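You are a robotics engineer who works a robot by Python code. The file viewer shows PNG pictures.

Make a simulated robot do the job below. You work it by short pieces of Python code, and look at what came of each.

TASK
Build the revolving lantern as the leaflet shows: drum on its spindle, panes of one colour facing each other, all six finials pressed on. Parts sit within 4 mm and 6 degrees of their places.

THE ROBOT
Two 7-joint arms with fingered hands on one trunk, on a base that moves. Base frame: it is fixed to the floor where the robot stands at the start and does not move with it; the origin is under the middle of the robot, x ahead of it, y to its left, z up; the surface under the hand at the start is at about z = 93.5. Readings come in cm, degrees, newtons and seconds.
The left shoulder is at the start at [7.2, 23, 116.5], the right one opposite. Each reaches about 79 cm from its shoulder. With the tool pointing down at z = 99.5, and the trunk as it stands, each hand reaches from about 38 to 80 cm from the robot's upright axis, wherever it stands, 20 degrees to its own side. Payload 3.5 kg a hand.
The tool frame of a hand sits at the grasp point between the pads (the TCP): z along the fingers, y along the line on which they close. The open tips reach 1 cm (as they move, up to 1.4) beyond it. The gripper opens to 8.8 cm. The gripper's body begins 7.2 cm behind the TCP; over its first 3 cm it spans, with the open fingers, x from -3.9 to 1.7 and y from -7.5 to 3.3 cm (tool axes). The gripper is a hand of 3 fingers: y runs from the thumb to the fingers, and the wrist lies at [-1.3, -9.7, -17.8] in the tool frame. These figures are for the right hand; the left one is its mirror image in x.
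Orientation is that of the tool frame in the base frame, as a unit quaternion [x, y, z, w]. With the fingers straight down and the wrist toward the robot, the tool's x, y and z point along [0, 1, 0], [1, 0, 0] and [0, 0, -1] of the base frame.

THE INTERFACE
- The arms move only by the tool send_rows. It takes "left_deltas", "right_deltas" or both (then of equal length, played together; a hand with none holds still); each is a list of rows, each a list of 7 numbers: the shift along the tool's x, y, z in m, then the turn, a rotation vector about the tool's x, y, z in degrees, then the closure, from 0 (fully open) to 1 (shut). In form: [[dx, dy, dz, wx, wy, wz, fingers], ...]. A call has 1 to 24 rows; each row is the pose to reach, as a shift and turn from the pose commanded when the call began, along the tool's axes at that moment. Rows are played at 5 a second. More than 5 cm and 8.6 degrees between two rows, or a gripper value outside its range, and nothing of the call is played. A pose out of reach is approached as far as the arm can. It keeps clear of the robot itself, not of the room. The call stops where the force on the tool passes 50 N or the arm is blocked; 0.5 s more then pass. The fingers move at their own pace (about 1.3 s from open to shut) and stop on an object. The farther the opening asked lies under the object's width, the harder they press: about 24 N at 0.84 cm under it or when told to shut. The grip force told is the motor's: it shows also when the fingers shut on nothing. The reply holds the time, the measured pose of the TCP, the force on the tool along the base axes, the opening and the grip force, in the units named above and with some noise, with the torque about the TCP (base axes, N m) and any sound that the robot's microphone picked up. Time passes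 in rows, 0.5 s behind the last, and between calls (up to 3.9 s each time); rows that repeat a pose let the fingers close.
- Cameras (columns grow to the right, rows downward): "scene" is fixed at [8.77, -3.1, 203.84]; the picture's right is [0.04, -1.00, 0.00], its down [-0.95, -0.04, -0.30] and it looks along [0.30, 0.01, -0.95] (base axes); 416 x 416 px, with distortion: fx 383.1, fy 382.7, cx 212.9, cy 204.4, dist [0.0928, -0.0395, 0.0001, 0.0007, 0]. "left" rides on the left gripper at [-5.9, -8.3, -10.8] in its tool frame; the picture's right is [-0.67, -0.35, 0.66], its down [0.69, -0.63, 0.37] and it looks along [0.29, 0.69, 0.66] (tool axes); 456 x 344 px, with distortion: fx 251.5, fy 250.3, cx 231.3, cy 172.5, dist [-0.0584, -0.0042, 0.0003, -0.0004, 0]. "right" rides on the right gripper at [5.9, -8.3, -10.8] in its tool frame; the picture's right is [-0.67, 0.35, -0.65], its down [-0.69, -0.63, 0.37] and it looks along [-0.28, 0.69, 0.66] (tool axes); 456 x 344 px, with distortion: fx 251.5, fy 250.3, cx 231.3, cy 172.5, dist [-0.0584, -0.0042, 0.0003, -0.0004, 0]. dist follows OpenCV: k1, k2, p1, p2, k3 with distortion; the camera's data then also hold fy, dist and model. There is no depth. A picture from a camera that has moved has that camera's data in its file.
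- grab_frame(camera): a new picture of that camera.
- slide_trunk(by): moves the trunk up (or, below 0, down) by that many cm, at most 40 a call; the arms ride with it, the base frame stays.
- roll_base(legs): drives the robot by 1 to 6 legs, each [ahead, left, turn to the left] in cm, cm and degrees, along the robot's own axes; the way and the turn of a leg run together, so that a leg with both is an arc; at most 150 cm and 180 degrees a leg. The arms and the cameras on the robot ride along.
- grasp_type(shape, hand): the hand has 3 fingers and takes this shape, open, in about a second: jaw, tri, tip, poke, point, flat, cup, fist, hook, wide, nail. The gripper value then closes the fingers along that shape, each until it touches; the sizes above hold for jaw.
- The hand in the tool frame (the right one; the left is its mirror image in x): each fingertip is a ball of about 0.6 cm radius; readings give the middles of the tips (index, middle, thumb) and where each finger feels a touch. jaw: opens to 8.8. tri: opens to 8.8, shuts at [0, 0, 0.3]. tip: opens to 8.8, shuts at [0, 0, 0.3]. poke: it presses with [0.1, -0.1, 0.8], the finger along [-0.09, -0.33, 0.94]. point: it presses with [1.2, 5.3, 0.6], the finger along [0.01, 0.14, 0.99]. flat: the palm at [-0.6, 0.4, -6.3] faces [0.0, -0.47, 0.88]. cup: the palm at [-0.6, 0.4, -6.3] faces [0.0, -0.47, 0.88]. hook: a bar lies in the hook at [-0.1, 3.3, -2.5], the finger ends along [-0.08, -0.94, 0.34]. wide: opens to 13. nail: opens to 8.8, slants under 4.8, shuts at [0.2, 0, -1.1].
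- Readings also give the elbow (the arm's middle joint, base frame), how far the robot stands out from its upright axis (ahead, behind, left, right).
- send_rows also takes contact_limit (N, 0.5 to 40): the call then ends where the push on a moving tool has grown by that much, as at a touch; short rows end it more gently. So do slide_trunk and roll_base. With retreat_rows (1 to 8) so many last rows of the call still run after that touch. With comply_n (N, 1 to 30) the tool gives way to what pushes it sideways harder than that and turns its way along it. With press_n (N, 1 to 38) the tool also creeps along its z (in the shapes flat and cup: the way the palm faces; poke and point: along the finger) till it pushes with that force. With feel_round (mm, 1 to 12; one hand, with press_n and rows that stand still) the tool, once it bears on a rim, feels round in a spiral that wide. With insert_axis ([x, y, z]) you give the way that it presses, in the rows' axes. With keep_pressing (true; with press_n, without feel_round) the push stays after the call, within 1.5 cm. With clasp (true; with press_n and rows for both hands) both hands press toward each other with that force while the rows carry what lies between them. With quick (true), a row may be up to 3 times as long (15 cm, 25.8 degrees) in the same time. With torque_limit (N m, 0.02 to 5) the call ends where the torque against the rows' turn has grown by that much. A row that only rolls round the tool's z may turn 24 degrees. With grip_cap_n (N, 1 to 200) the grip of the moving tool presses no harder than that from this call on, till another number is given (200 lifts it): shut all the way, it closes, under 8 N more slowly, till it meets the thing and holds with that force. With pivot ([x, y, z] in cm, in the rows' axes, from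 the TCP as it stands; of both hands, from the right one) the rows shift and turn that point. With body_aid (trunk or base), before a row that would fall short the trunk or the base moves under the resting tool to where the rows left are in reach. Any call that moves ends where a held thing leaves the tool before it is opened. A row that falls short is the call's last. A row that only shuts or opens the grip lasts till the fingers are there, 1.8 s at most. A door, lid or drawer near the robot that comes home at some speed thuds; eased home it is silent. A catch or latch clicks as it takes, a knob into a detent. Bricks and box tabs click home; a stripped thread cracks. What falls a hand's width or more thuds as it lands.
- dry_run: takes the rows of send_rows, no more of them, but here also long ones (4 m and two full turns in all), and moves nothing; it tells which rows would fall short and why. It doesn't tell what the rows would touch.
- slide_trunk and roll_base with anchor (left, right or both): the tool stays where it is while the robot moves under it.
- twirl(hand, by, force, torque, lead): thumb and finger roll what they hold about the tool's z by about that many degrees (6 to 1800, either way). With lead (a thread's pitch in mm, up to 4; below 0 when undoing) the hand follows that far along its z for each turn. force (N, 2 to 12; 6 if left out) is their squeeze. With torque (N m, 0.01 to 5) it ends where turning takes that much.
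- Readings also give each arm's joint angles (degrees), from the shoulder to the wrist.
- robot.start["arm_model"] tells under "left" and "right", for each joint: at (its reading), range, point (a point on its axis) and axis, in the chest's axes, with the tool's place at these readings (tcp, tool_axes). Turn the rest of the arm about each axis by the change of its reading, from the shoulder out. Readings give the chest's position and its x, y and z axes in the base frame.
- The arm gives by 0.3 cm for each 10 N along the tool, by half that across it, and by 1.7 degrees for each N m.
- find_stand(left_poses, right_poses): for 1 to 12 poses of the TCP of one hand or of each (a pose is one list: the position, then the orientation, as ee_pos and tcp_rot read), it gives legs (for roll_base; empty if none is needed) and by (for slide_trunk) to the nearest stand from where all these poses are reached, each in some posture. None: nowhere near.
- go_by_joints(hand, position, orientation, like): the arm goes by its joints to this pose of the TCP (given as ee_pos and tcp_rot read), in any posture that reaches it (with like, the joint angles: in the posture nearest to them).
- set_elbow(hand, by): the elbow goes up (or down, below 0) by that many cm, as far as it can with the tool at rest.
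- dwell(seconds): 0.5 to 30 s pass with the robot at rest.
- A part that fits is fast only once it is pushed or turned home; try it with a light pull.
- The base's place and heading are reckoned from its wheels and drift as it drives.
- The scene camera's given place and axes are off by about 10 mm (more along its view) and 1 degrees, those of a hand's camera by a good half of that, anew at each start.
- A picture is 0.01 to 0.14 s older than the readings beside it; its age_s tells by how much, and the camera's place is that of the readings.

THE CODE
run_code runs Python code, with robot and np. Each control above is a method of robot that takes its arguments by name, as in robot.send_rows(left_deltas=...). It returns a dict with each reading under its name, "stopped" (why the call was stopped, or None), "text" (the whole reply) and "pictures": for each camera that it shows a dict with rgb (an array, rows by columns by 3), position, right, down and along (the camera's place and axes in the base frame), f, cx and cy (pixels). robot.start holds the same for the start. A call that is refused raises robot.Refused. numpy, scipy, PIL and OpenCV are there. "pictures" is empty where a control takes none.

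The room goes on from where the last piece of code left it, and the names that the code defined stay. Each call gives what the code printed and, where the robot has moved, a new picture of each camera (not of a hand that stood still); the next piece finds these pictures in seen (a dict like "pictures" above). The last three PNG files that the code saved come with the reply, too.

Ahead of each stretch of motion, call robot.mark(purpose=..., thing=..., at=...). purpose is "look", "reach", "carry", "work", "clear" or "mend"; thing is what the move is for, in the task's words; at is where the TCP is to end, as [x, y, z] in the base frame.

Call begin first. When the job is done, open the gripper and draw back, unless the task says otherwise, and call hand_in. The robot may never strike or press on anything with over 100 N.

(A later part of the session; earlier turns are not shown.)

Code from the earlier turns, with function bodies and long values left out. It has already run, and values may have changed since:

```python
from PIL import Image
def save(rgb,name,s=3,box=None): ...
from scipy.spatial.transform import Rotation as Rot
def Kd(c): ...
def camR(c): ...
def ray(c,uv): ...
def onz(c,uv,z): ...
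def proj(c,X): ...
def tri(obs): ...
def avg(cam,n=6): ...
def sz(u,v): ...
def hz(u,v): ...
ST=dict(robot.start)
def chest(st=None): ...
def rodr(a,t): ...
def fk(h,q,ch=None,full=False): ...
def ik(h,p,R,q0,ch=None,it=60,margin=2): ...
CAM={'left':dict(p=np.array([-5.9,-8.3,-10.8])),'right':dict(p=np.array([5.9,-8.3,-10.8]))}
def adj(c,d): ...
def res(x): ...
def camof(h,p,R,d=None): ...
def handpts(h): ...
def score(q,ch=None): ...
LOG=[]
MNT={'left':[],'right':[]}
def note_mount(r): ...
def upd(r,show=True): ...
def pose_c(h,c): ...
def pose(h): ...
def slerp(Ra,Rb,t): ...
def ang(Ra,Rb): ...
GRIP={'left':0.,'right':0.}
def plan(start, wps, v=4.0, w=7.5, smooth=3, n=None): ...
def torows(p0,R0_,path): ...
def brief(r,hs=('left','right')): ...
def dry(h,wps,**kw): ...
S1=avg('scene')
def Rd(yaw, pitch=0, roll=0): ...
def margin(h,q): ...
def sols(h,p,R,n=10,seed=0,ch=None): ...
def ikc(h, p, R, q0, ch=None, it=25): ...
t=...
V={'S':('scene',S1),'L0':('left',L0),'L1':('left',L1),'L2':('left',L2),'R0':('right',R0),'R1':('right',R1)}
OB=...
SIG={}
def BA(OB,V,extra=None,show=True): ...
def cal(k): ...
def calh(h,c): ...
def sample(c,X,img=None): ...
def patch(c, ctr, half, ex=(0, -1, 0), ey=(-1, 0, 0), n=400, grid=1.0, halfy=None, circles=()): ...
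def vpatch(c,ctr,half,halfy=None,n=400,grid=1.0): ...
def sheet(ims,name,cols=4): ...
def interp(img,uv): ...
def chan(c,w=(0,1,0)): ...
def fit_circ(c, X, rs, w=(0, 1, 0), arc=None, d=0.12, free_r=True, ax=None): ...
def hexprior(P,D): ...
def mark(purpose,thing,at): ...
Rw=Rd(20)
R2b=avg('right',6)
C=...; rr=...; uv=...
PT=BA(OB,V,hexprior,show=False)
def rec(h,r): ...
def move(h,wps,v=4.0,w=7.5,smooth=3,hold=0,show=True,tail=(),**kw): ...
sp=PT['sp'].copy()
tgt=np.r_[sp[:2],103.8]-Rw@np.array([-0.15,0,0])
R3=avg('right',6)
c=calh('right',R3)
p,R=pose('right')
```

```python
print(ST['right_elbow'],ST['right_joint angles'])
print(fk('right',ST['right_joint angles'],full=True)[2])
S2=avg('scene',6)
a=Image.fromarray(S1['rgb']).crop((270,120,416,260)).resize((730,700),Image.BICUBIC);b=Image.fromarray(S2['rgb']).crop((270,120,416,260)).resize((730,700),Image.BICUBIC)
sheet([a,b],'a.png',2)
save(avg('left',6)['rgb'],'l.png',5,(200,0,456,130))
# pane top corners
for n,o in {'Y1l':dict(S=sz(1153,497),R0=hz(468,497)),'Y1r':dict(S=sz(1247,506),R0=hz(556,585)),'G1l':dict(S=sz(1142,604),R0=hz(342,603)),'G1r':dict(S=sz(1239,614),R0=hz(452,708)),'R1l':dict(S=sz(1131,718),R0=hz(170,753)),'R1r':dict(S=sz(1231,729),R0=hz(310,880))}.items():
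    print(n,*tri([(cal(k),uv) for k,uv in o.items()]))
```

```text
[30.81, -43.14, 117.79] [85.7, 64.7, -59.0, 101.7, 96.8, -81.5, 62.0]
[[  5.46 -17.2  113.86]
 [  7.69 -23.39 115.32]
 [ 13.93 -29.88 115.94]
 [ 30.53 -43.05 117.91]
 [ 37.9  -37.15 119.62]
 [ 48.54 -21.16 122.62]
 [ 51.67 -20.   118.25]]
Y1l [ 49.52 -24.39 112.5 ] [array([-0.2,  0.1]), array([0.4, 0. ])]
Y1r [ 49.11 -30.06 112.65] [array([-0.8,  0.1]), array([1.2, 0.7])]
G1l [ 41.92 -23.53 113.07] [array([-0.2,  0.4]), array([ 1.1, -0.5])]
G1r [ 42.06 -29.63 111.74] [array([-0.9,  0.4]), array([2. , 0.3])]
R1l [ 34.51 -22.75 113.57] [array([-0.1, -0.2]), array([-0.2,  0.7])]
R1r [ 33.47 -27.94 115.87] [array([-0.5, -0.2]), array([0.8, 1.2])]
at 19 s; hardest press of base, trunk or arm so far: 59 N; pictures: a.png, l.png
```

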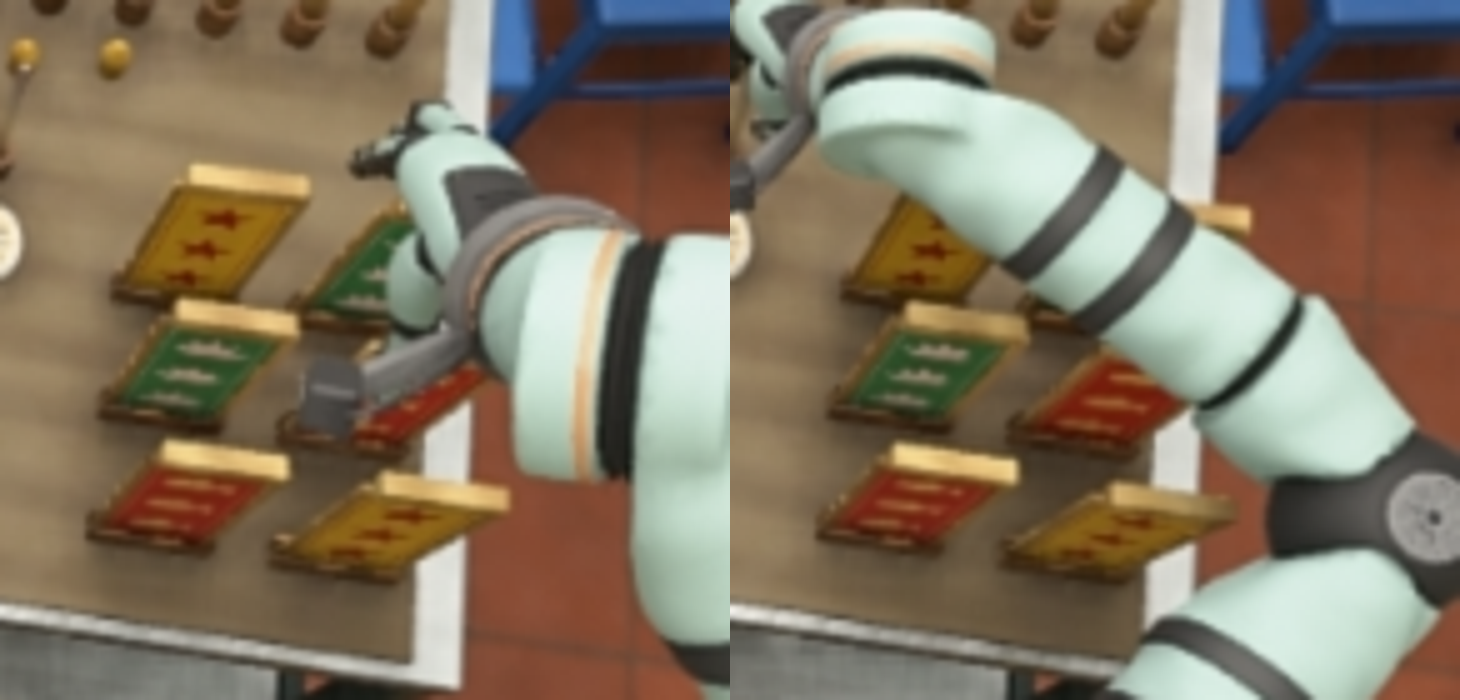

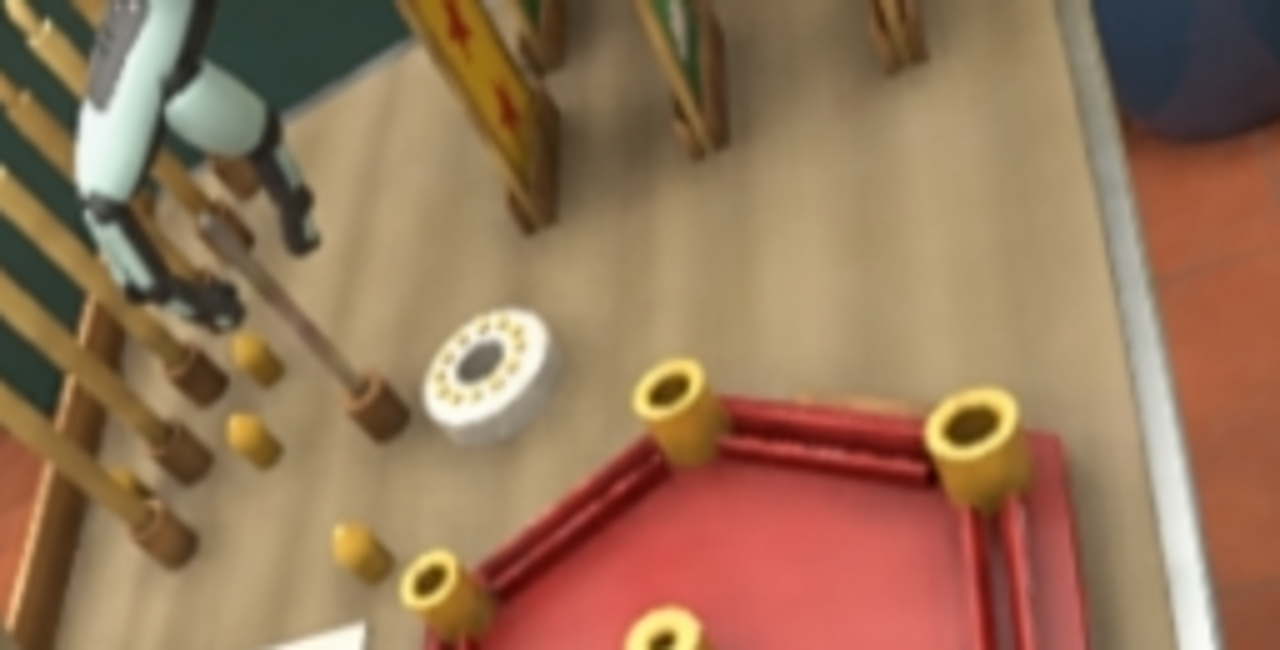

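```python
YAW=-5.55
ux=np.array([np.cos(np.radians(YAW)),np.sin(np.radians(YAW)),0]);uy=np.array([-ux[1],ux[0],0])
Sc=cal('S')
PANE={n:onz(Sc,[sz(*uv)],112.7)[0] for n,uv in dict(Y1=(1200,503),G1=(1190,610),R1=(1181,724),Y2=(1356,751)).items()}
PANE['R2']=PANE['G1']+PANE['Y2']-PANE['R1'];PANE['G2']=PANE['Y1']+PANE['Y2']-PANE['R1']
print(PANE)
OBST={}
def seg(a,b,st=1.0):
    a=np.array(a,float);b=np.array(b,float);return np.linspace(a,b,max(2,int(np.linalg.norm(b-a)/st)+1))
def paneobs(c,u=uy): return np.concatenate([seg(c+u*s,c+u*s-[0,0,18],1.5) for s in (-3.4,-1.7,0,1.7,3.4)])
for n,c in PANE.items(): OBST[n]=paneobs(c)
for i in range(1,7): OBST['p%d'%i]=seg(PT['p%d'%i],PT['p%d'%i]-[0,0,18])
TR=PT['str'];BR=np.array([78,-7.4,94.3]);W=uy*42.5
OBST['stand']=np.concatenate([seg(BR+(TR-BR)*a,BR+(TR-BR)*a+W,1.5) for a in np.linspace(0,1,16)]+[seg(PT['brace']+uy*b,np.array([66.5,1.9,113.5])+uy*b) for b in (0,25.5)])
OBST['spindle']=seg(PT['sp'],PT['sp']-[0,0,13])
OBST['drum']=np.concatenate([np.array([68.5,43,z])+5*np.c_[np.cos(t:=np.linspace(0,6.28,16)),np.sin(t),0*t] for z in (97,101,105)]+[seg([68.5,43,105],[68.5,43,111])])
def caps(h,q,ch=None,g=0):
    p,R,pts,axs=fk(h,q,ch,True);s=np.array([1 if h=='right' else -1,1,1]);T=lambda v:p+R@(np.array(v,float)*s)
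    o=4.4*(1-g)+0.6
    return {'upper':(pts[2],pts[3],6.5),'fore1':(pts[3],pts[4],6.3),'fore2':(pts[4],pts[5],5.5),'wrist':(pts[5],pts[6],5.3),
            'body':(pts[6],T([-1.1,-2.5,-8.5]),3.6),'cam':(T([5.9,-8.3,-10.8]),T([6.3,-9.5,-12]),2.4),'brk':(T([6.3,-9.5,-12]),pts[6],1.2),
            'fing':(T([-.2,3,-7]),T([-.2,max(o,3.6),-3.5]),1.8),'fing2':(T([-.2,max(o,3.6),-3.5]),T([-.2,o,0]),1.3),'thumb':(T([0,-4,-8]),T([0,-max(o,3.2),-3.5]),1.6),'thumb2':(T([0,-max(o,3.2),-3.5]),T([0,-o,0]),.8)}
def clear(h,q,skip=(),ch=None,g=0,parts=None):
    best=(99,None,None)
    for k,(a,b,r) in caps(h,q,ch,g).items():
        if parts and k not in parts: continue
        d=b-a
        for n,P in OBST.items():
            if n in skip: continue
            t=np.clip((P-a)@d/(d@d),0,1);m=np.linalg.norm(P-a-t[:,None]*d,axis=1).min()-r
            if m<best[0]:best=(round(m,1),k,n)
    return best
ARM=('upper','fore1','fore2','wrist','body','cam','brk')
def follow(h,q,path,ch=None):
    out=[]
    for p,R,g in path:
        q,e=ik(h,p,R,q,ch);out.append((q,e,g))
    return out
def swivel(h,q,steps=12,ch=None):
    p,R=fk(h,q,ch);res=[]
    for sg in (-1,1):
        qq=np.array(q,float);prev=None;l=[]
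        for k in range(steps):
            pp,RR,pts,axs=fk(h,qq,ch,True);J=np.r_[np.cross(axs,pp-pts).T,20*axs.T];n=np.linalg.svd(J)[2][-1]
            n=n*(np.sign(n[2])*sg if prev is None else np.sign(n@prev));prev=n
            qq,e=ik(h,p,R,qq+12*n,ch)
            if e>.1:break
            l.append(qq)
        res.append(l)
    return res[0][::-1]+[np.array(q,float)]+res[1]
qn=np.array(ST['right_joint angles'])
print('now',clear('right',qn,('spindle',)))
for q in swivel('right',qn): print(q.round(),fk('right',q,full=True)[2][3].round(1),round(margin('right',q)),clear('right',q,('spindle',),parts=ARM))
q=np.array([111.8,66.9,-55.3,87.5,126.5,-111.4,70.]);pa,Ra=fk('right',q);pb,Rb=fk('right',[91.1,63.2,-54.8,97.7,104.4,-91.1,63.2])
print(follow('right',q,plan((pa,Ra,0),[(pb,Rb,0)],v=1))[-1][0])
```

```text
{'Y1': array([ 49.19, -27.32, 112.7 ]), 'G1': array([ 41.93, -26.61, 112.7 ]), 'R1': array([ 34.5 , -25.96, 112.7 ]), 'Y2': array([ 33.41, -36.25, 112.7 ]), 'R2': array([ 40.84, -36.91, 112.7 ]), 'G2': array([ 48.1 , -37.62, 112.7 ])}
now (np.float64(-0.3), 'fore1', 'Y2')
[ 144.   54. -145.  101.  121.  -22.   39.] [ 27.  -33.1 137.5] 2 (np.float64(1.8), 'wrist', 'Y1')
[ 144.   54. -145.  101.  121.  -22.   39.] [ 27.  -33.  137.5] 2 (np.float64(1.8), 'wrist', 'Y1')
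[ 142.   57. -140.  101.  116.  -26.   44.] [ 27.2 -34.5 136.6] 7 (np.float64(1.8), 'wrist', 'Y1')
[ 138.   60. -134.  101.  111.  -32.   49.] [ 27.5 -36.1 135.2] 13 (np.float64(1.8), 'wrist', 'Y1')
[ 133.   63. -126.  102.  107.  -37.   52.] [ 27.8 -37.7 133.6] 21 (np.float64(1.8), 'wrist', 'Y1')
[ 128.   65. -119.  102.  105.  -43.   54.] [ 28.1 -39.1 131.8] 28 (np.float64(1.8), 'wrist', 'Y1')
[ 122.   67. -110.  102.  103.  -49.   56.] [ 28.4 -40.3 130. ] 37 (np.float64(1.8), 'wrist', 'Y1')
[ 116.   68. -102.  102.  101.  -54.   58.] [ 28.7 -41.2 128.1] 42 (np.float64(1.8), 'wrist', 'Y1')
[110.  69. -93. 102. 100. -59.  59.] [ 29.1 -42.  126.2] 42 (np.float64(1.8), 'wrist', 'Y1')
[104.  69. -85. 102.  99. -65.  60.] [ 29.4 -42.5 124.3] 42 (np.float64(1.8), 'wrist', 'Y1')
[ 97.  68. -76. 102.  98. -70.  61.] [ 29.8 -42.9 122.3] 42 (np.float64(1.8), 'wrist', 'Y1')
[ 91.  67. -67. 102.  98. -76.  61.] [ 30.1 -43.1 120.1] 42 (np.float64(1.7), 'fore1', 'Y2')
[ 86.  65. -59. 102.  97. -82.  62.] [ 30.5 -43.  117.9] 42 (np.float64(-0.3), 'fore1', 'Y2')
[ 80.  62. -51. 101.  96. -88.  63.] [ 30.9 -42.7 115.6] 43 (np.float64(-2.5), 'fore1', 'Y2')
[ 76.  58. -43. 101.  95. -94.  63.] [ 31.3 -42.1 113.1] 43 (np.float64(-4.7), 'fore1', 'Y2')
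[  71.   54.  -35.  101.   94. -101.   64.] [ 31.7 -41.2 110.7] 43 (np.float64(-5.8), 'fore1', 'Y2')
[  68.   49.  -28.  101.   93. -109.   64.] [ 32.1 -39.8 108.2] 43 (np.float64(-5.7), 'fore1', 'Y2')
[  65.   43.  -22.  101.   92. -116.   65.] [ 32.5 -38.1 105.9] 43 (np.float64(-5.8), 'fore1', 'Y2')
[  63.   37.  -15.  100.   91. -124.   65.] [ 32.7 -35.9 103.7] 40 (np.float64(-5.8), 'upper', 'Y2')
[  62.   31.   -9.  100.   89. -132.   65.] [ 33.  -33.4 101.8] 32 (np.float64(-5.9), 'fore1', 'Y2')
[  61.   24.   -3.  100.   88. -140.   64.] [ 33.1 -30.6 100.3] 24 (np.float64(-5.4), 'fore1', 'R1')
[  61.   18.    3.  100.   86. -147.   64.] [ 33.1 -27.6  99.2] 17 (np.float64(-5.8), 'fore1', 'R1')
[  62.   11.    9.  100.   83. -154.   62.] [ 33.  -24.3  98.6] 10 (np.float64(-5.9), 'fore1', 'R1')
[  63.    4.   15.  100.   78. -159.   59.] [ 32.9 -21.1  98.5] 5 (np.float64(-4.8), 'fore1', 'R1')
[  65.   -1.   21.  101.   72. -160.   54.] [ 32.6 -18.4  98.8] 4 (np.float64(-2.3), 'fore1', 'R1')
[ 90.86  63.07 -54.41  97.69 104.35 -91.4   63.27]
at 19 s; hardest press of base, trunk or arm so far: 59 N; pictures: none, as the robot has not moved
```

```python
mark('mend','spindle',pose('right')[0])
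r=upd(robot.set_elbow(hand='right',by=11));brief(r,('right',));print(r['right_elbow'],rec('right',r)[0])
print(clear('right',r['right_joint angles'],('spindle',)))
S2=avg('scene',6)
a=Image.fromarray(S1['rgb']).crop((270,120,416,260)).resize((730,700),Image.BICUBIC);b=Image.fromarray(S2['rgb']).crop((270,120,416,260)).resize((730,700),Image.BICUBIC)
sheet([a,b],'a.png',2)
R3=avg('right',6);c=calh('right',R3)
sheet([vpatch(c,[*sp[:2],102],3,9,n=300),vpatch(calh('left',avg('left',4)),[*sp[:2],102],3,9,n=300)],'b.png')
```

```text
t 20.5 stopped: None
  right pos [57.57, -16.55, 104.61] F [-0.2, 0.9, 0.5] T [-0.04, -0.03, 0.01] open 2.61 gf 0.1 q [116.5, 68.5, -102.3, 102.0, 101.4, -53.6, 57.4]
  | hardest press of base, trunk or arm so far: 59 N
  | stops so far: 1
[28.76, -41.52, 128.11] [ 57.56 -16.6  104.33]
(np.float64(1.8), 'wrist', 'Y1')
at 21 s; hardest press of base, trunk or arm so far: 59 N; pictures: scene, a.png, b.png
```

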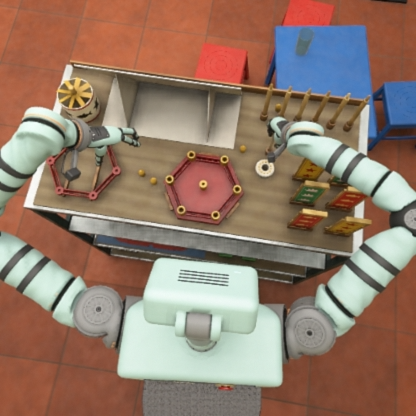

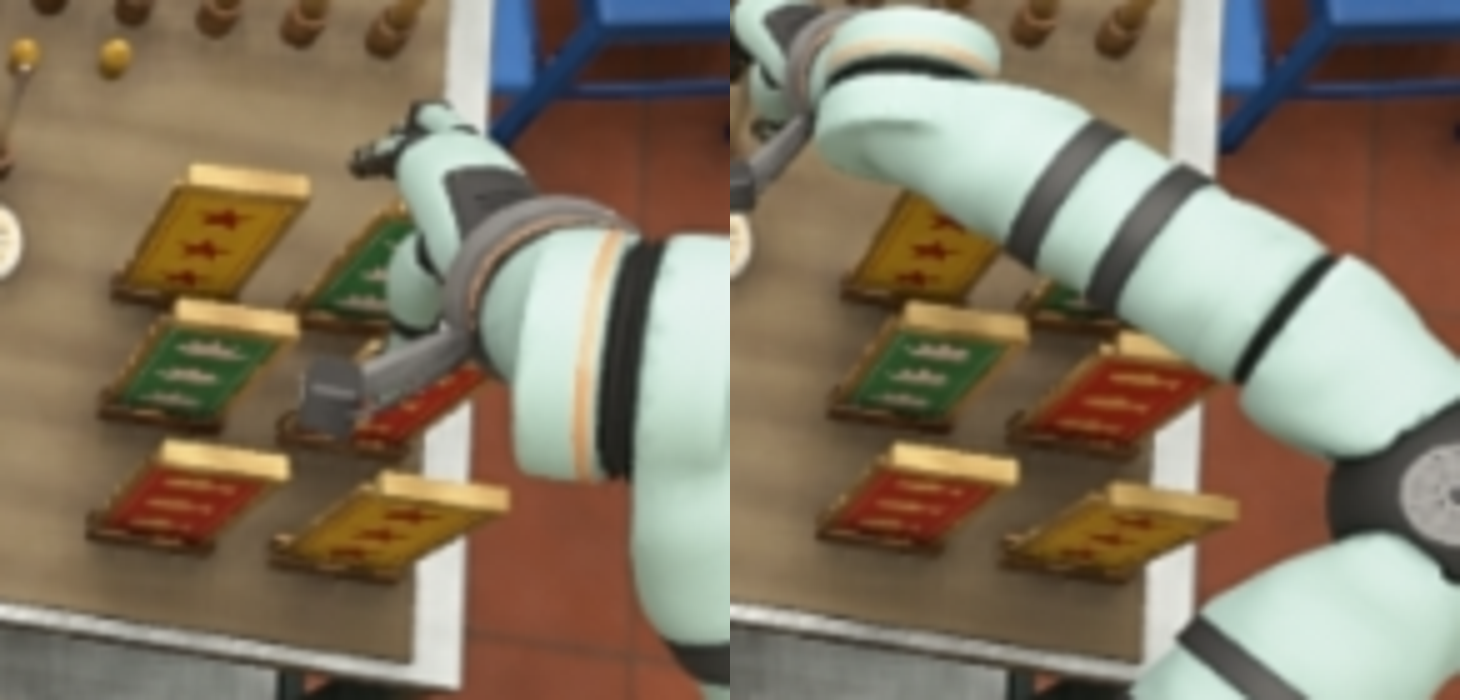

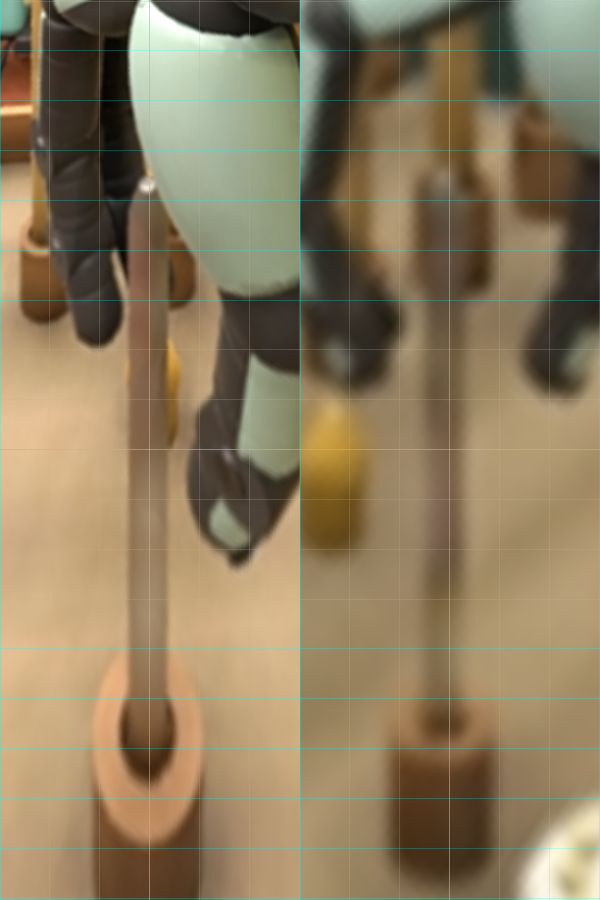

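```python
tgt=np.r_[sp[:2],104.2]-Rw@np.array([-0.15,0,0])
mark('reach','spindle',tgt)
r=move('right',[(tgt,Rw,0.8)],smooth=2,tail=(1.0,))
print(r['right_fingertips'])
R4=avg('right',6);c=calh('right',R4)
sheet([vpatch(c,[*sp[:2],102],3,9,n=300),vpatch(calh('left',avg('left',4)),[*sp[:2],102],3,9,n=300)],'b.png')
```

```text
t 22.4 stopped: None
  right pos [57.62, -16.34, 104.3] F [0.0, 0.0, 0.6] T [-0.05, -0.05, -0.02] open 0.18 gf 23.3 q [116.3, 67.9, -102.2, 101.9, 100.9, -53.7, 58.0]
  | right_touch: [[0.0, 0.47, -0.89], [-0.67, 0.56, 0.46], [-0.05, -0.12, 0.03]]
  | right joints allow a turn about the tool's z of: [110.0, -100.0]
  | hardest press of base, trunk or arm so far: 59 N
  | stops so far: 1
  rows 3 at [ 57.68 -16.37 104.15] err [ 0.11 -0.02 -0.05] rot err [ 0.1  -0.02  0.2 ]
[[0.5, -0.3, 0.12], [-1.01, 0.79, 0.3], [0.02, -0.25, 0.11]]
at 22 s; hardest press of base, trunk or arm so far: 59 N; pictures: scene, right, b.png
```

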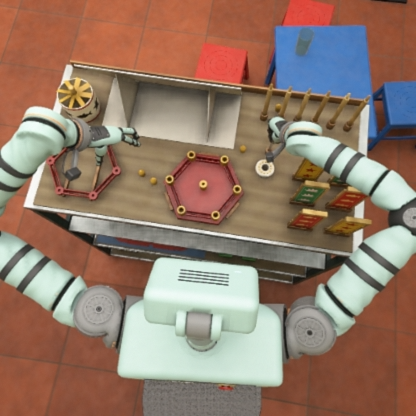

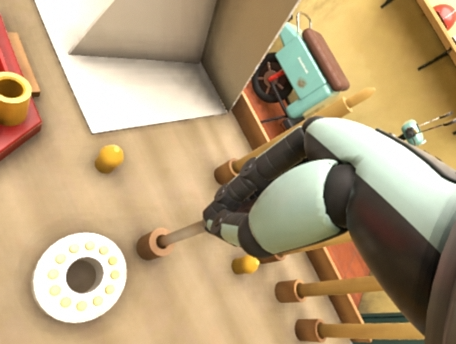

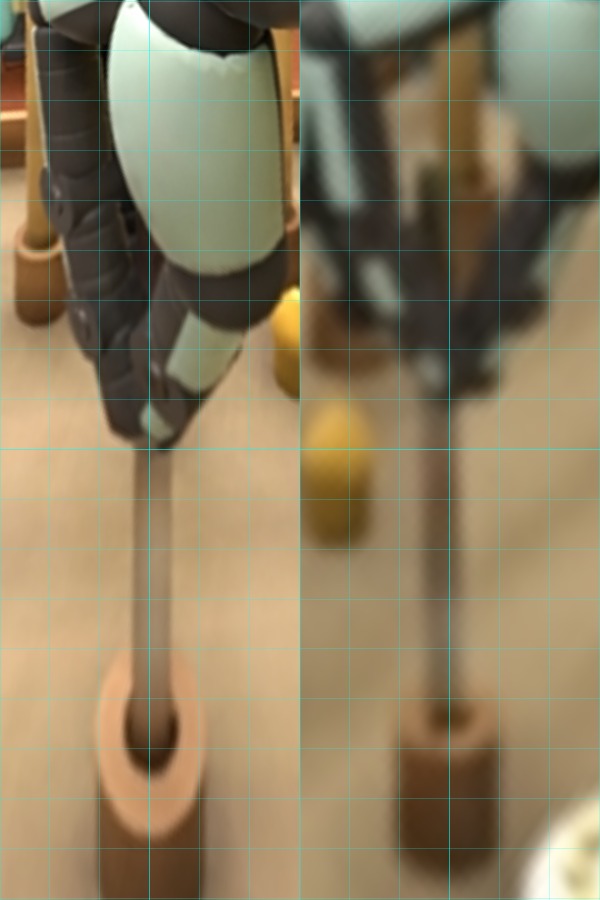

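```python
def check(h,wps,skip=(),parts=None,q=None,g=None,**kw):
    q=np.array(ST[h+'_joint angles']) if q is None else q
    p0,R0_=fk(h,q);path=plan((p0,R0_,GRIP[h] if g is None else g),wps,**kw)
    f=follow(h,q,path)
    cl=min((clear(h,a,skip,g=gg,parts=parts) for a,e,gg in f),key=lambda x:x[0])
    dq=max(np.abs(b[0]-a[0]).max() for a,b in zip([(q,)]+f[:-1],f))
    print('check',h,'rows',len(path),'ikerr %.2f'%max(e for _,e,_ in f),'margin %.0f'%min(margin(h,a) for a,_,_ in f),'dq %.0f'%dq,'clear',cl,'q',f[-1][0].round(),'elbow',fk(h,f[-1][0],full=True)[2][3].round())
    return f[-1][0],cl[0],max(e for _,e,_ in f)
p0,Rc=pose('right');HUB=PT['sc'].copy()
off=np.r_[sp[:2]-p0[:2],0]
tgt=np.r_[HUB[:2],110.4]-off
wps=[(p0+[0,0,4.5],Rc,1.,1.5),(p0+[0,0,7.5],Rc,1.,2.5),(tgt+[0,0,1.3],Rw,1.),(tgt,Rw,1.,1.5)]
del OBST['spindle']
q,cl,e=check('right',wps)
assert cl>1 and e<.2
mark('carry','spindle',tgt)
r=move('right',wps);print(r['right_fingertips'])
R5=avg('right',6);L5=avg('left',6);cr=calh('right',R5);cl_=calh('left',L5)
sheet([vpatch(cr,[*HUB[:2],105],3,9,n=300),vpatch(cl_,[*HUB[:2],105],3,9,n=300)],'b.png')
save(R5['rgb'],'r.png',3)
```

```text
check right rows 13 ikerr 0.01 margin 32 dq 8 clear (np.float64(2.2), 'wrist', 'Y1') q [ 138.   46. -101.  112.  107.  -65.   97.] elbow [ 30. -28. 137.]
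t 25.5 stopped: None
  right pos [44.9, 3.13, 110.57] F [0.4, 0.4, 0.2] T [0.0, 0.0, 0.02] open 0.0 gf 23.9 q [139.4, 45.1, -101.7, 111.8, 107.6, -65.4, 97.9]
  | right joints allow a turn about the tool's z of: [80.0, -110.0]
  | hardest press of base, trunk or arm so far: 59 N
  | stops so far: 1
  rows 13 at [ 44.94   3.21 110.51] err [-0.11  0.4   0.11] rot err [-0.08 -0.11 -0.41]
[[0.37, -0.75, -0.11], [-0.76, 0.26, 0.1], [-0.13, 0.3, -0.17]]
at 25 s; hardest press of base, trunk or arm so far: 59 N; pictures: scene, right, b.png, r.png
```

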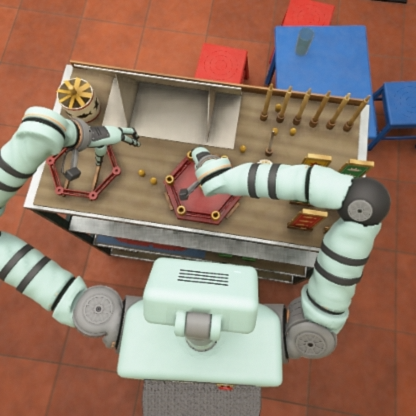

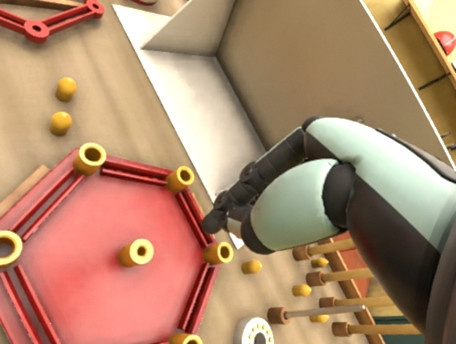

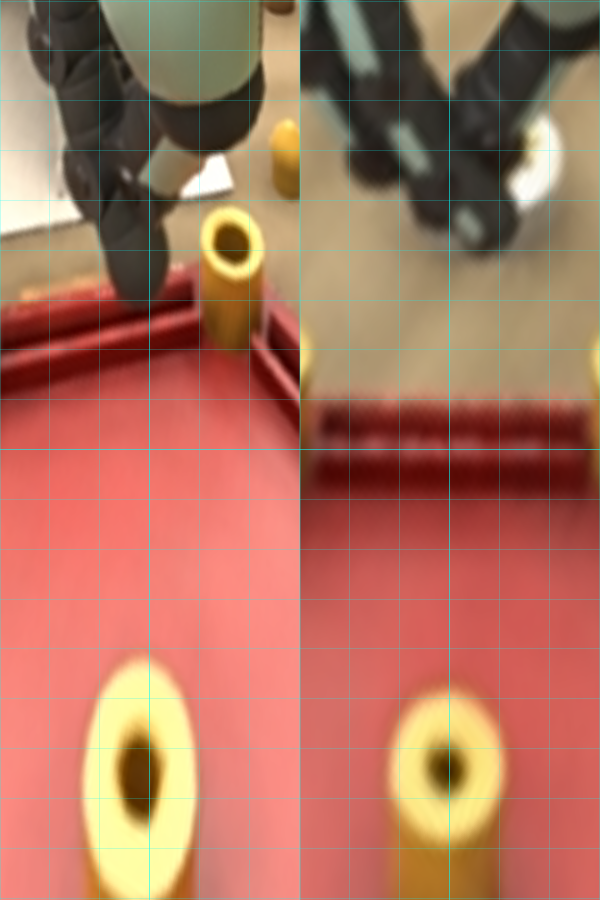

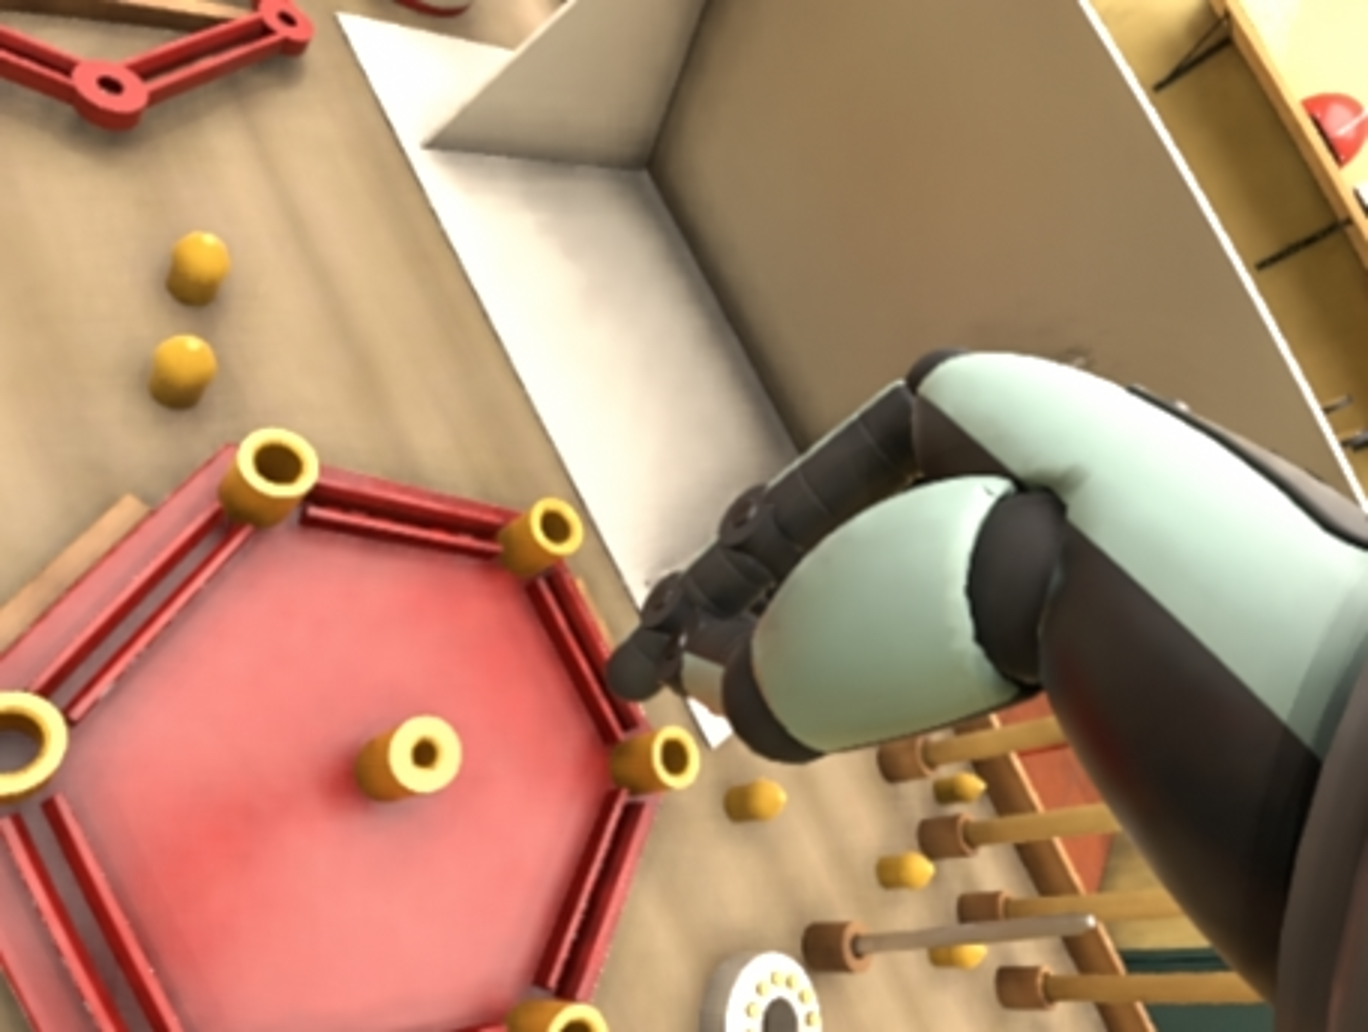

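```python
def addview(name,h,c,socks=(),led=False):
    V[name]=(h,c)
    for n in socks:
        rs=[(.41,1),(1.14,-1)] if n=='sc' else [(.72,1),(1.18,-1)]
        C,uv,rr,sc=fit_circ(cal(name),PT[n],rs,d=0.08);print(n,C-PT[n],rr,round(sc,1));OB[n][name]=list(uv);SIG[n,name]=.25
    if led:
        C,uv,rr,sc=fit_circ(cal(name),PT['led'],[(1.05,1),(2.8,-1)],w=(0,0,1),d=.08);print('led',C-PT['led'],rr);OB['led'][name]=list(uv);SIG['led',name]=.25
addview('R5','right',R5,('sc','s0','s1','s2'))
addview('R4','right',R4,(),True)
OB['sp']['R5']=hz(1094,922);OB['f0']['R5']=hz(756,800);OB['f4']['R5']=hz(183,371);OB['f5']['R5']=hz(198,268)
OB['f1']['R5']=hz(905,871);OB['f3']['R5']=hz(959,788);OB['r2']['R5']=hz(286,18);OB['snr']['R5']=hz(714,748)
OB['snl']=dict(R5=hz(337,13),S=sz(325,398));OB['r0']=dict(R5=hz(110,83),L0=hz(670,940),L2=hz(973,960));OB['r2']['L2']=hz(790,1022)
for n in ('f0','f1','f2','f3','f4','f5'):
    for k in OB[n]: SIG[n,k]=1.2
PT=BA(OB,V,hexprior)
for h in MNT: print(h,np.mean([m[0] for m in MNT[h]],0),np.array([np.degrees(Rot.from_matrix(CAM[h]['R'].T@m[1]).as_rotvec()) for m in MNT[h]]))
```

```text
sc [-0.03  0.22  0.  ] [0.41 1.12] 21.8
s0 [-0.07  0.21  0.  ] [0.69 1.17] 18.4
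s1 [-0.04  0.18  0.  ] [0.69 1.17] 18.3
s2 [-0.01  0.16  0.  ] [0.7  1.17] 22.0
led [-0.09 -0.02  0.  ] [1.09 2.72]
scene [ 0.17  1.14 -0.53 -1.22 -0.78 -0.54] sd [0.48 0.71 0.23 0.36 0.24 0.09]
left [ 0.79  0.23  0.35 -0.37 -0.02  0.62] sd [0.11 0.08 0.09 0.1  0.1  0.07]
right [ 0.08  0.51 -0.15  0.03  0.65  0.41] sd [0.07 0.06 0.09 0.08 0.06 0.06]
snr [58.39 -5.76 94.49] [0.07 0.05 0.15]
str [ 62.39  -6.18 120.67] [0.1  0.05 0.12]
led [ 51.92 -15.44  96.1 ] [0.05 0.03 0.13]
sp [ 57.45 -16.59 107.63] [0.08 0.05 0.14]
p1 [ 69.51 -14.87 112.45] [0.13 0.06 0.15]
p2 [ 69.03 -20.02 112.36] [0.15 0.07 0.16]
p3 [ 68.53 -25.2  112.45] [0.15 0.09 0.17]
p4 [ 67.96 -30.29 112.47] [0.16 0.12 0.17]
p5 [ 67.37 -35.46 112.56] [0.13 0.13 0.14]
p6 [ 66.55 -40.43 112.86] [0.29 0.3  0.35]
sc [44.84  2.74 98.66] [0.04 0.03 0.11]
s0 [52.95 -3.12 98.57] [0.03 0.03 0.1 ]
s1 [53.95  6.85 98.57] [0.03 0.03 0.1 ]
s2 [45.83 12.71 98.57] [0.03 0.03 0.1 ]
s3 [36.69  8.59 98.56] [0.04 0.04 0.1 ]
s4 [35.69 -1.38 98.57] [0.05 0.04 0.1 ]
s5 [43.81 -7.22 98.57] [0.04 0.04 0.1 ]
f0 [57.96 -8.62 95.57] [0.15 0.1  0.24]
f1 [ 64.28 -18.23  95.67] [0.2  0.13 0.27]
f2 [ 64.48 -23.82  95.64] [0.25 0.17 0.38]
f3 [ 72.91 -19.32  95.45] [0.22 0.16 0.3 ]
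f4 [46.09 17.79 95.52] [0.15 0.12 0.32]
f5 [48.49 21.61 95.49] [0.16 0.14 0.32]
r1 [58.78 43.34 96.27] [0.11 0.2  0.27]
r2 [57.36 32.86 96.76] [0.13 0.11 0.2 ]
r3 [50.7  49.17 96.29] [0.12 0.26 0.34]
brace [60.37  2.49 94.46] [0.08 0.07 0.16]
sfr [77.77 -7.59 94.18] [0.44 0.1  0.45]
snl [62.75 36.08 94.43] [0.27 0.29 0.32]
r0 [48.46 28.94 96.55] [0.07 0.09 0.16]
S rms 0.28 mean [0.03 0.03] []
L0 rms 0.49 mean [-0.02 -0.3 ] [('r2', array([ 1.2, -1.6]))]
L1 rms 0.51 mean [-0.3   0.54] []
L2 rms 0.26 mean [ 0.15 -0.  ] []
R0 rms 0.37 mean [-0.05  0.28] []
R1 rms 0.36 mean [ 0.16 -0.28] []
R2 rms 0.4 mean [-0.13  0.01] []
R5 rms 1.13 mean [-0.19  0.24] [('sp', array([-1.1,  5.6]))]
R4 rms 0.2 mean [ 0.12 -0.26] []
left [ -5.85  -8.52 -10.77] [[ 0.  0. -0.]]
right [  5.87  -8.25 -10.63] [[ 0.    0.    0.  ]
 [-0.04  0.05  0.07]
 [-0.04  0.07  0.03]
 [-0.07  0.14 -0.01]
 [ 0.01  0.02 -0.04]]
at 25 s; hardest press of base, trunk or arm so far: 59 N; pictures: none, as the robot has not moved
```

```python
OB['sp'].pop('R5');PT=BA(OB,V,hexprior,show=False)
mark('mend','spindle',[57.5,-16.6,105])
r=upd(robot.grasp_type(shape='tip',hand='right'));GRIP['right']=0.;brief(r,('right',));print(r['right_fingertips'])
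R6=avg('right',6);L6=avg('left',6);S6=avg('scene',6)
sp=PT['sp'];print(sp,PT['sc'],PT['led'])
sheet([vpatch(c,[*sp[:2],102],3,9,n=300) for c in (calh('right',R6),calh('left',L6),calh('scene',S6),cal('R5'))],'b.png')
```

```text
scene [ 0.16  1.12 -0.54 -1.23 -0.77 -0.56] sd [0.48 0.71 0.23 0.36 0.24 0.09]
left [ 0.79  0.22  0.36 -0.38 -0.02  0.61] sd [0.11 0.08 0.09 0.1  0.1  0.07]
right [ 0.07  0.51 -0.16  0.06  0.67  0.36] sd [0.07 0.06 0.09 0.08 0.06 0.06]
S rms 0.28 mean [0.03 0.03] []
L0 rms 0.48 mean [-0.02 -0.3 ] [('r2', array([ 1.2, -1.6]))]
L1 rms 0.51 mean [-0.3   0.54] []
L2 rms 0.25 mean [0.16 0.01] []
R0 rms 0.36 mean [-0.02  0.3 ] []
R1 rms 0.35 mean [ 0.13 -0.28] []
R2 rms 0.44 mean [-0.17  0.08] []
R5 rms 0.33 mean [-0.14 -0.14] []
R4 rms 0.22 mean [ 0.16 -0.27] []
t 26.4 stopped: None
  right pos [44.73, 3.27, 110.51] F [0.0, -0.1, 0.9] T [-0.01, 0.01, -0.02] open 7.71 gf 0.2 q [139.4, 45.0, -101.7, 111.8, 107.5, -65.4, 98.0]
  | hardest press of base, trunk or arm so far: 59 N
  | stops so far: 1
[[0.08, 4.59, 0.27], [-0.75, -0.39, -3.75], [-0.11, -4.49, 0.26]]
[ 57.48 -16.62 107.55] [44.85  2.74 98.67] [ 51.93 -15.45  96.09]
at 37 s; hardest press of base, trunk or arm so far: 59 N; pictures: scene, right, b.png
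```

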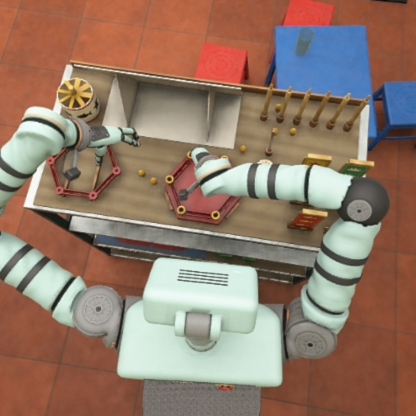

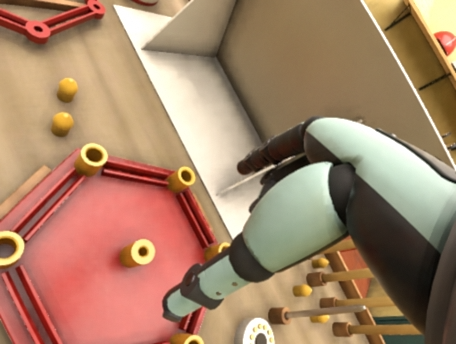

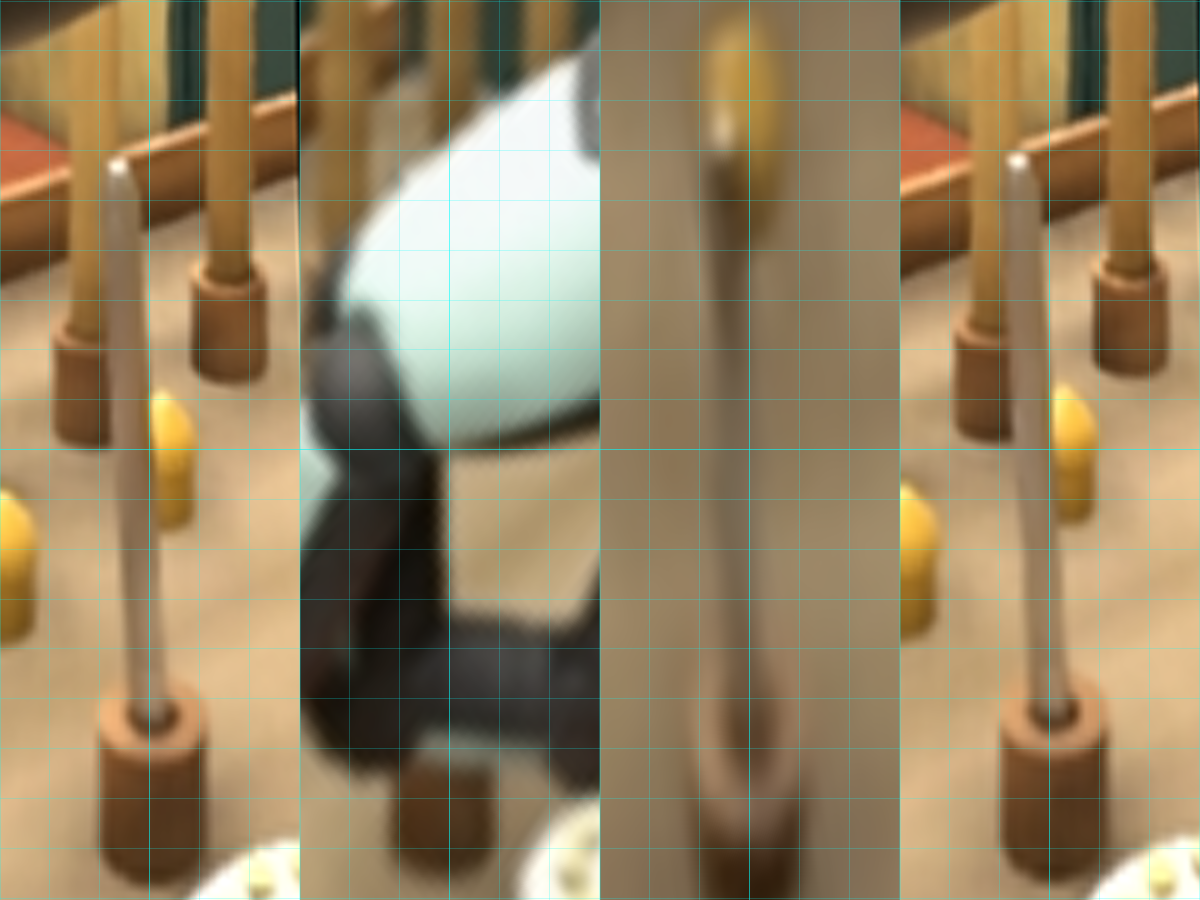

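```python
Rw=Rd(25)
p0,Rc=pose('right')
tgt=np.r_[sp[:2],109.8]
wps=[(np.r_[sp[:2]+[-1,1.5],112.5],Rw,0.6),(tgt,Rw,0.65,2.)]
q,cl,e=check('right',wps);check('right',[(np.r_[sp[:2],105.3],Rw,.7)],q=q)
assert cl>1 and e<.2
mark('mend','spindle',[*sp[:2],105.3])
r=move('right',wps);print(r['right_fingertips'])
R7=avg('right',3);L7=avg('left',3);S7=avg('scene',3)
sheet([vpatch(c,[*sp[:2],104],3,9,n=300) for c in (calh('right',R7),calh('left',L7))],'b.png')
```

```text
check right rows 10 ikerr 0.02 margin 31 dq 9 clear (np.float64(5.4), 'fing', 'stand') q [120.  69. -99.  97. 114. -59.  45.] elbow [ 28. -41. 129.]
check right rows 4 ikerr 0.01 margin 44 dq 3 clear (np.float64(2.1), 'wrist', 'Y1') q [ 116.   69. -101.  100.  106.  -53.   48.] elbow [ 29. -41. 128.]
t 42.4 stopped: None
  right pos [57.78, -17.05, 109.86] F [0.4, -0.6, 0.3] T [-0.01, -0.02, 0.0] open 3.06 gf 0.2 q [119.6, 69.8, -98.2, 97.0, 114.9, -59.8, 44.6]
  | right joints allow a turn about the tool's z of: [120.0, -80.0]
  | hardest press of base, trunk or arm so far: 59 N
  | stops so far: 1
  rows 10 at [ 57.7  -16.99 109.88] err [ 0.22 -0.37  0.08] rot err [-0.11  0.2   0.12]
[[-0.02, 1.77, 0.36], [-0.7, -0.32, -3.95], [0.01, -2.03, 0.24]]
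at 42 s; hardest press of base, trunk or arm so far: 59 N; pictures: scene, right, b.png
```

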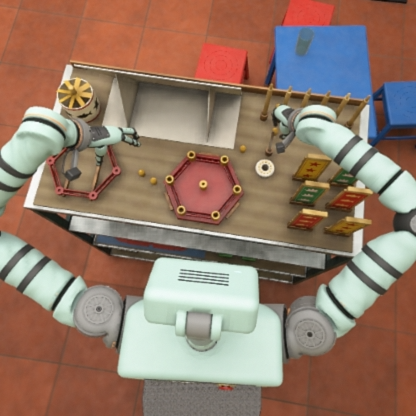

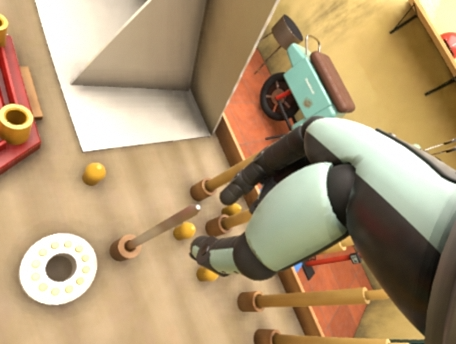

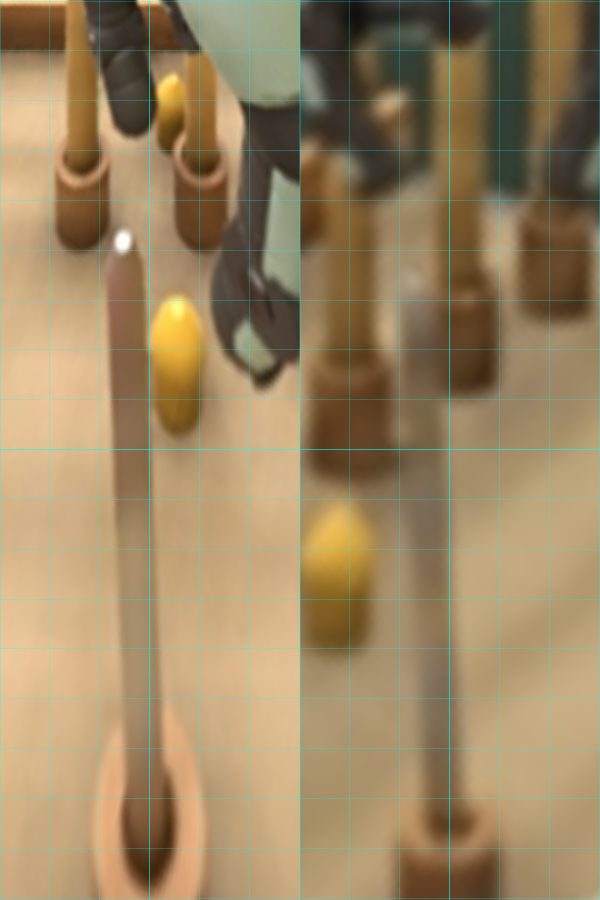

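```python
KD={'left':[],'right':[]}
_rec=rec
def rec(h,r):
    p,R=_rec(h,r);KD[h].append((np.array(r[h+'_joint angles']),chest(r),p,R));return p,R
tgt=np.r_[sp[:2],105.3]+Rw@np.array([0.14,0.05,0])
r=move('right',[(tgt,Rw,0.76)],v=2.0,tail=(0.85,1.0,1.0),grip_cap_n=8);print(r['right_fingertips'])
R7=avg('right',3);L7=avg('left',3)
sheet([vpatch(c,[*sp[:2],102],3,9,n=300) for c in (calh('right',R7),calh('left',L7))],'b.png')
```

```text
t 46.0 stopped: None
  right pos [57.47, -16.63, 105.45] F [-0.9, 0.1, 0.3] T [0.0, 0.01, 0.01] open 0.58 gf 3.5 q [115.4, 69.2, -99.6, 100.9, 105.5, -54.0, 49.1]
  | left_mean force: [-0.1, -0.05, -0.11]
  | right_mean force: [-0.08, 0.11, 0.19]
  | right_touch: [[0.03, 0.33, 0.31], -, [0.03, -0.5, 0.19]]
  | right joints allow a turn about the tool's z of: [120.0, -90.0]
  | hardest press of base, trunk or arm so far: 59 N
  | stops so far: 1
  rows 8 at [ 57.44 -16.58 105.24] err [-0.03 -0.11 -0.06] rot err [-0.11 -0.17 -0.01]
[[0.17, 0.68, 0.33], [-0.67, -0.27, -4.54], [-0.03, -0.97, 0.23]]
at 46 s; hardest press of base, trunk or arm so far: 59 N; pictures: scene, right, b.png
```

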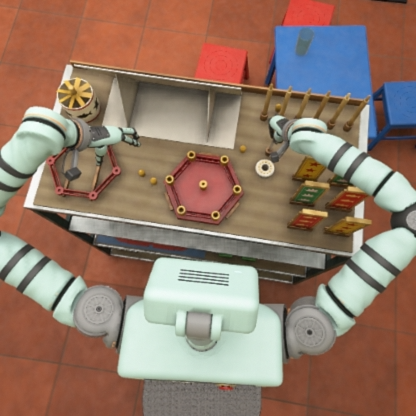

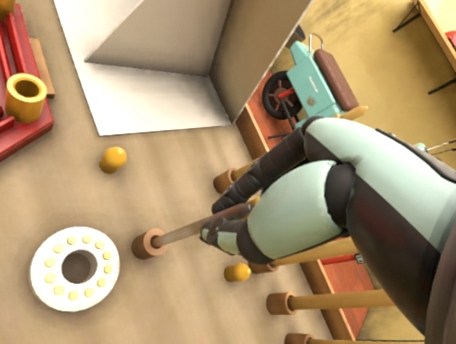

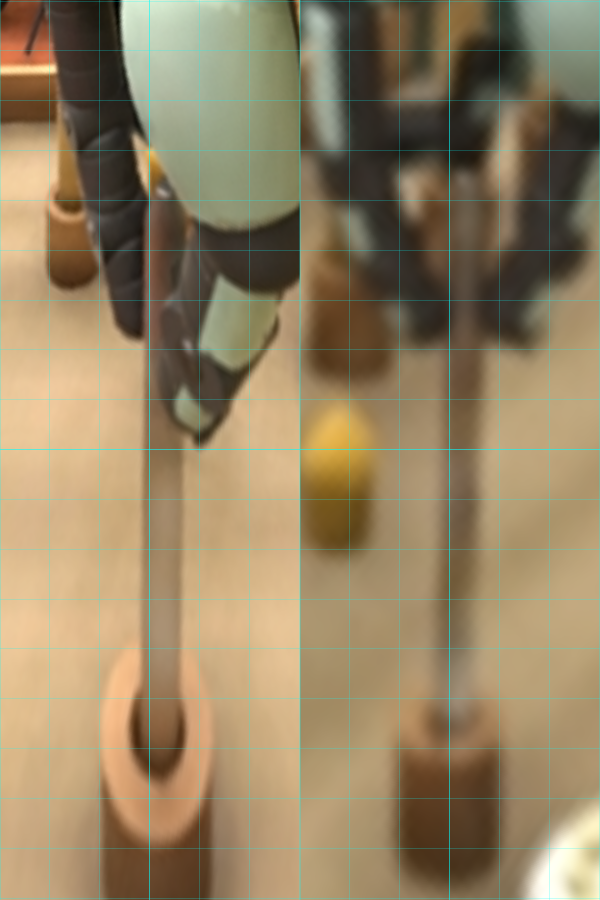

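```python
p0,Rc=pose('right');HUB=PT['sc'].copy()
tgt=np.r_[HUB[:2],110.9]+[0.15,-0.35,0]
wps=[(p0+[0,0,3.5],Rw,1.,1.0),(p0+[0,0,7.5],Rw,1.,2.5),(tgt+[0,0,1.3],Rw,1.,3.5),(tgt,Rw,1.,1.5)]
q,cl,e=check('right',wps)
assert cl>1 and e<.2
mark('carry','spindle',[*HUB[:2],106.5])
r=move('right',wps);print(r['right_fingertips'])
R5=avg('right',4);L5=avg('left',4);cr=calh('right',R5);cl_=calh('left',L5)
sheet([vpatch(cr,[*HUB[:2],105],3,9,n=300),vpatch(cl_,[*HUB[:2],105],3,9,n=300)],'b.png')
save(R5['rgb'],'r.png',6,(90,180,260,300))
```

```text
check right rows 15 ikerr 0.01 margin 32 dq 7 clear (np.float64(2.6), 'wrist', 'Y1') q [ 136.   48. -100.  112.  107.  -64.   90.] elbow [ 30. -30. 136.]
t 49.5 stopped: None
  right pos [44.8, 2.55, 111.07] F [-0.1, 0.5, 0.1] T [0.0, 0.0, 0.01] open 0.58 gf 3.9 q [137.4, 48.4, -99.8, 112.5, 108.1, -63.4, 89.6]
  | right_touch: [[-0.04, 0.4, 0.36], -, [0.0, -0.39, 0.21]]
  | right joints allow a turn about the tool's z of: [90.0, -110.0]
  | hardest press of base, trunk or arm so far: 59 N
  | stops so far: 1
  rows 15 at [ 44.82   2.4  111.09] err [-0.17  0.01  0.19] rot err [ 0.21  0.27 -0.04]
[[0.02, 0.81, 0.33], [-0.72, -0.16, -4.64], [0.17, -0.92, 0.12]]
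at 49 s; hardest press of base, trunk or arm so far: 59 N; pictures: scene, right, b.png, r.png
```

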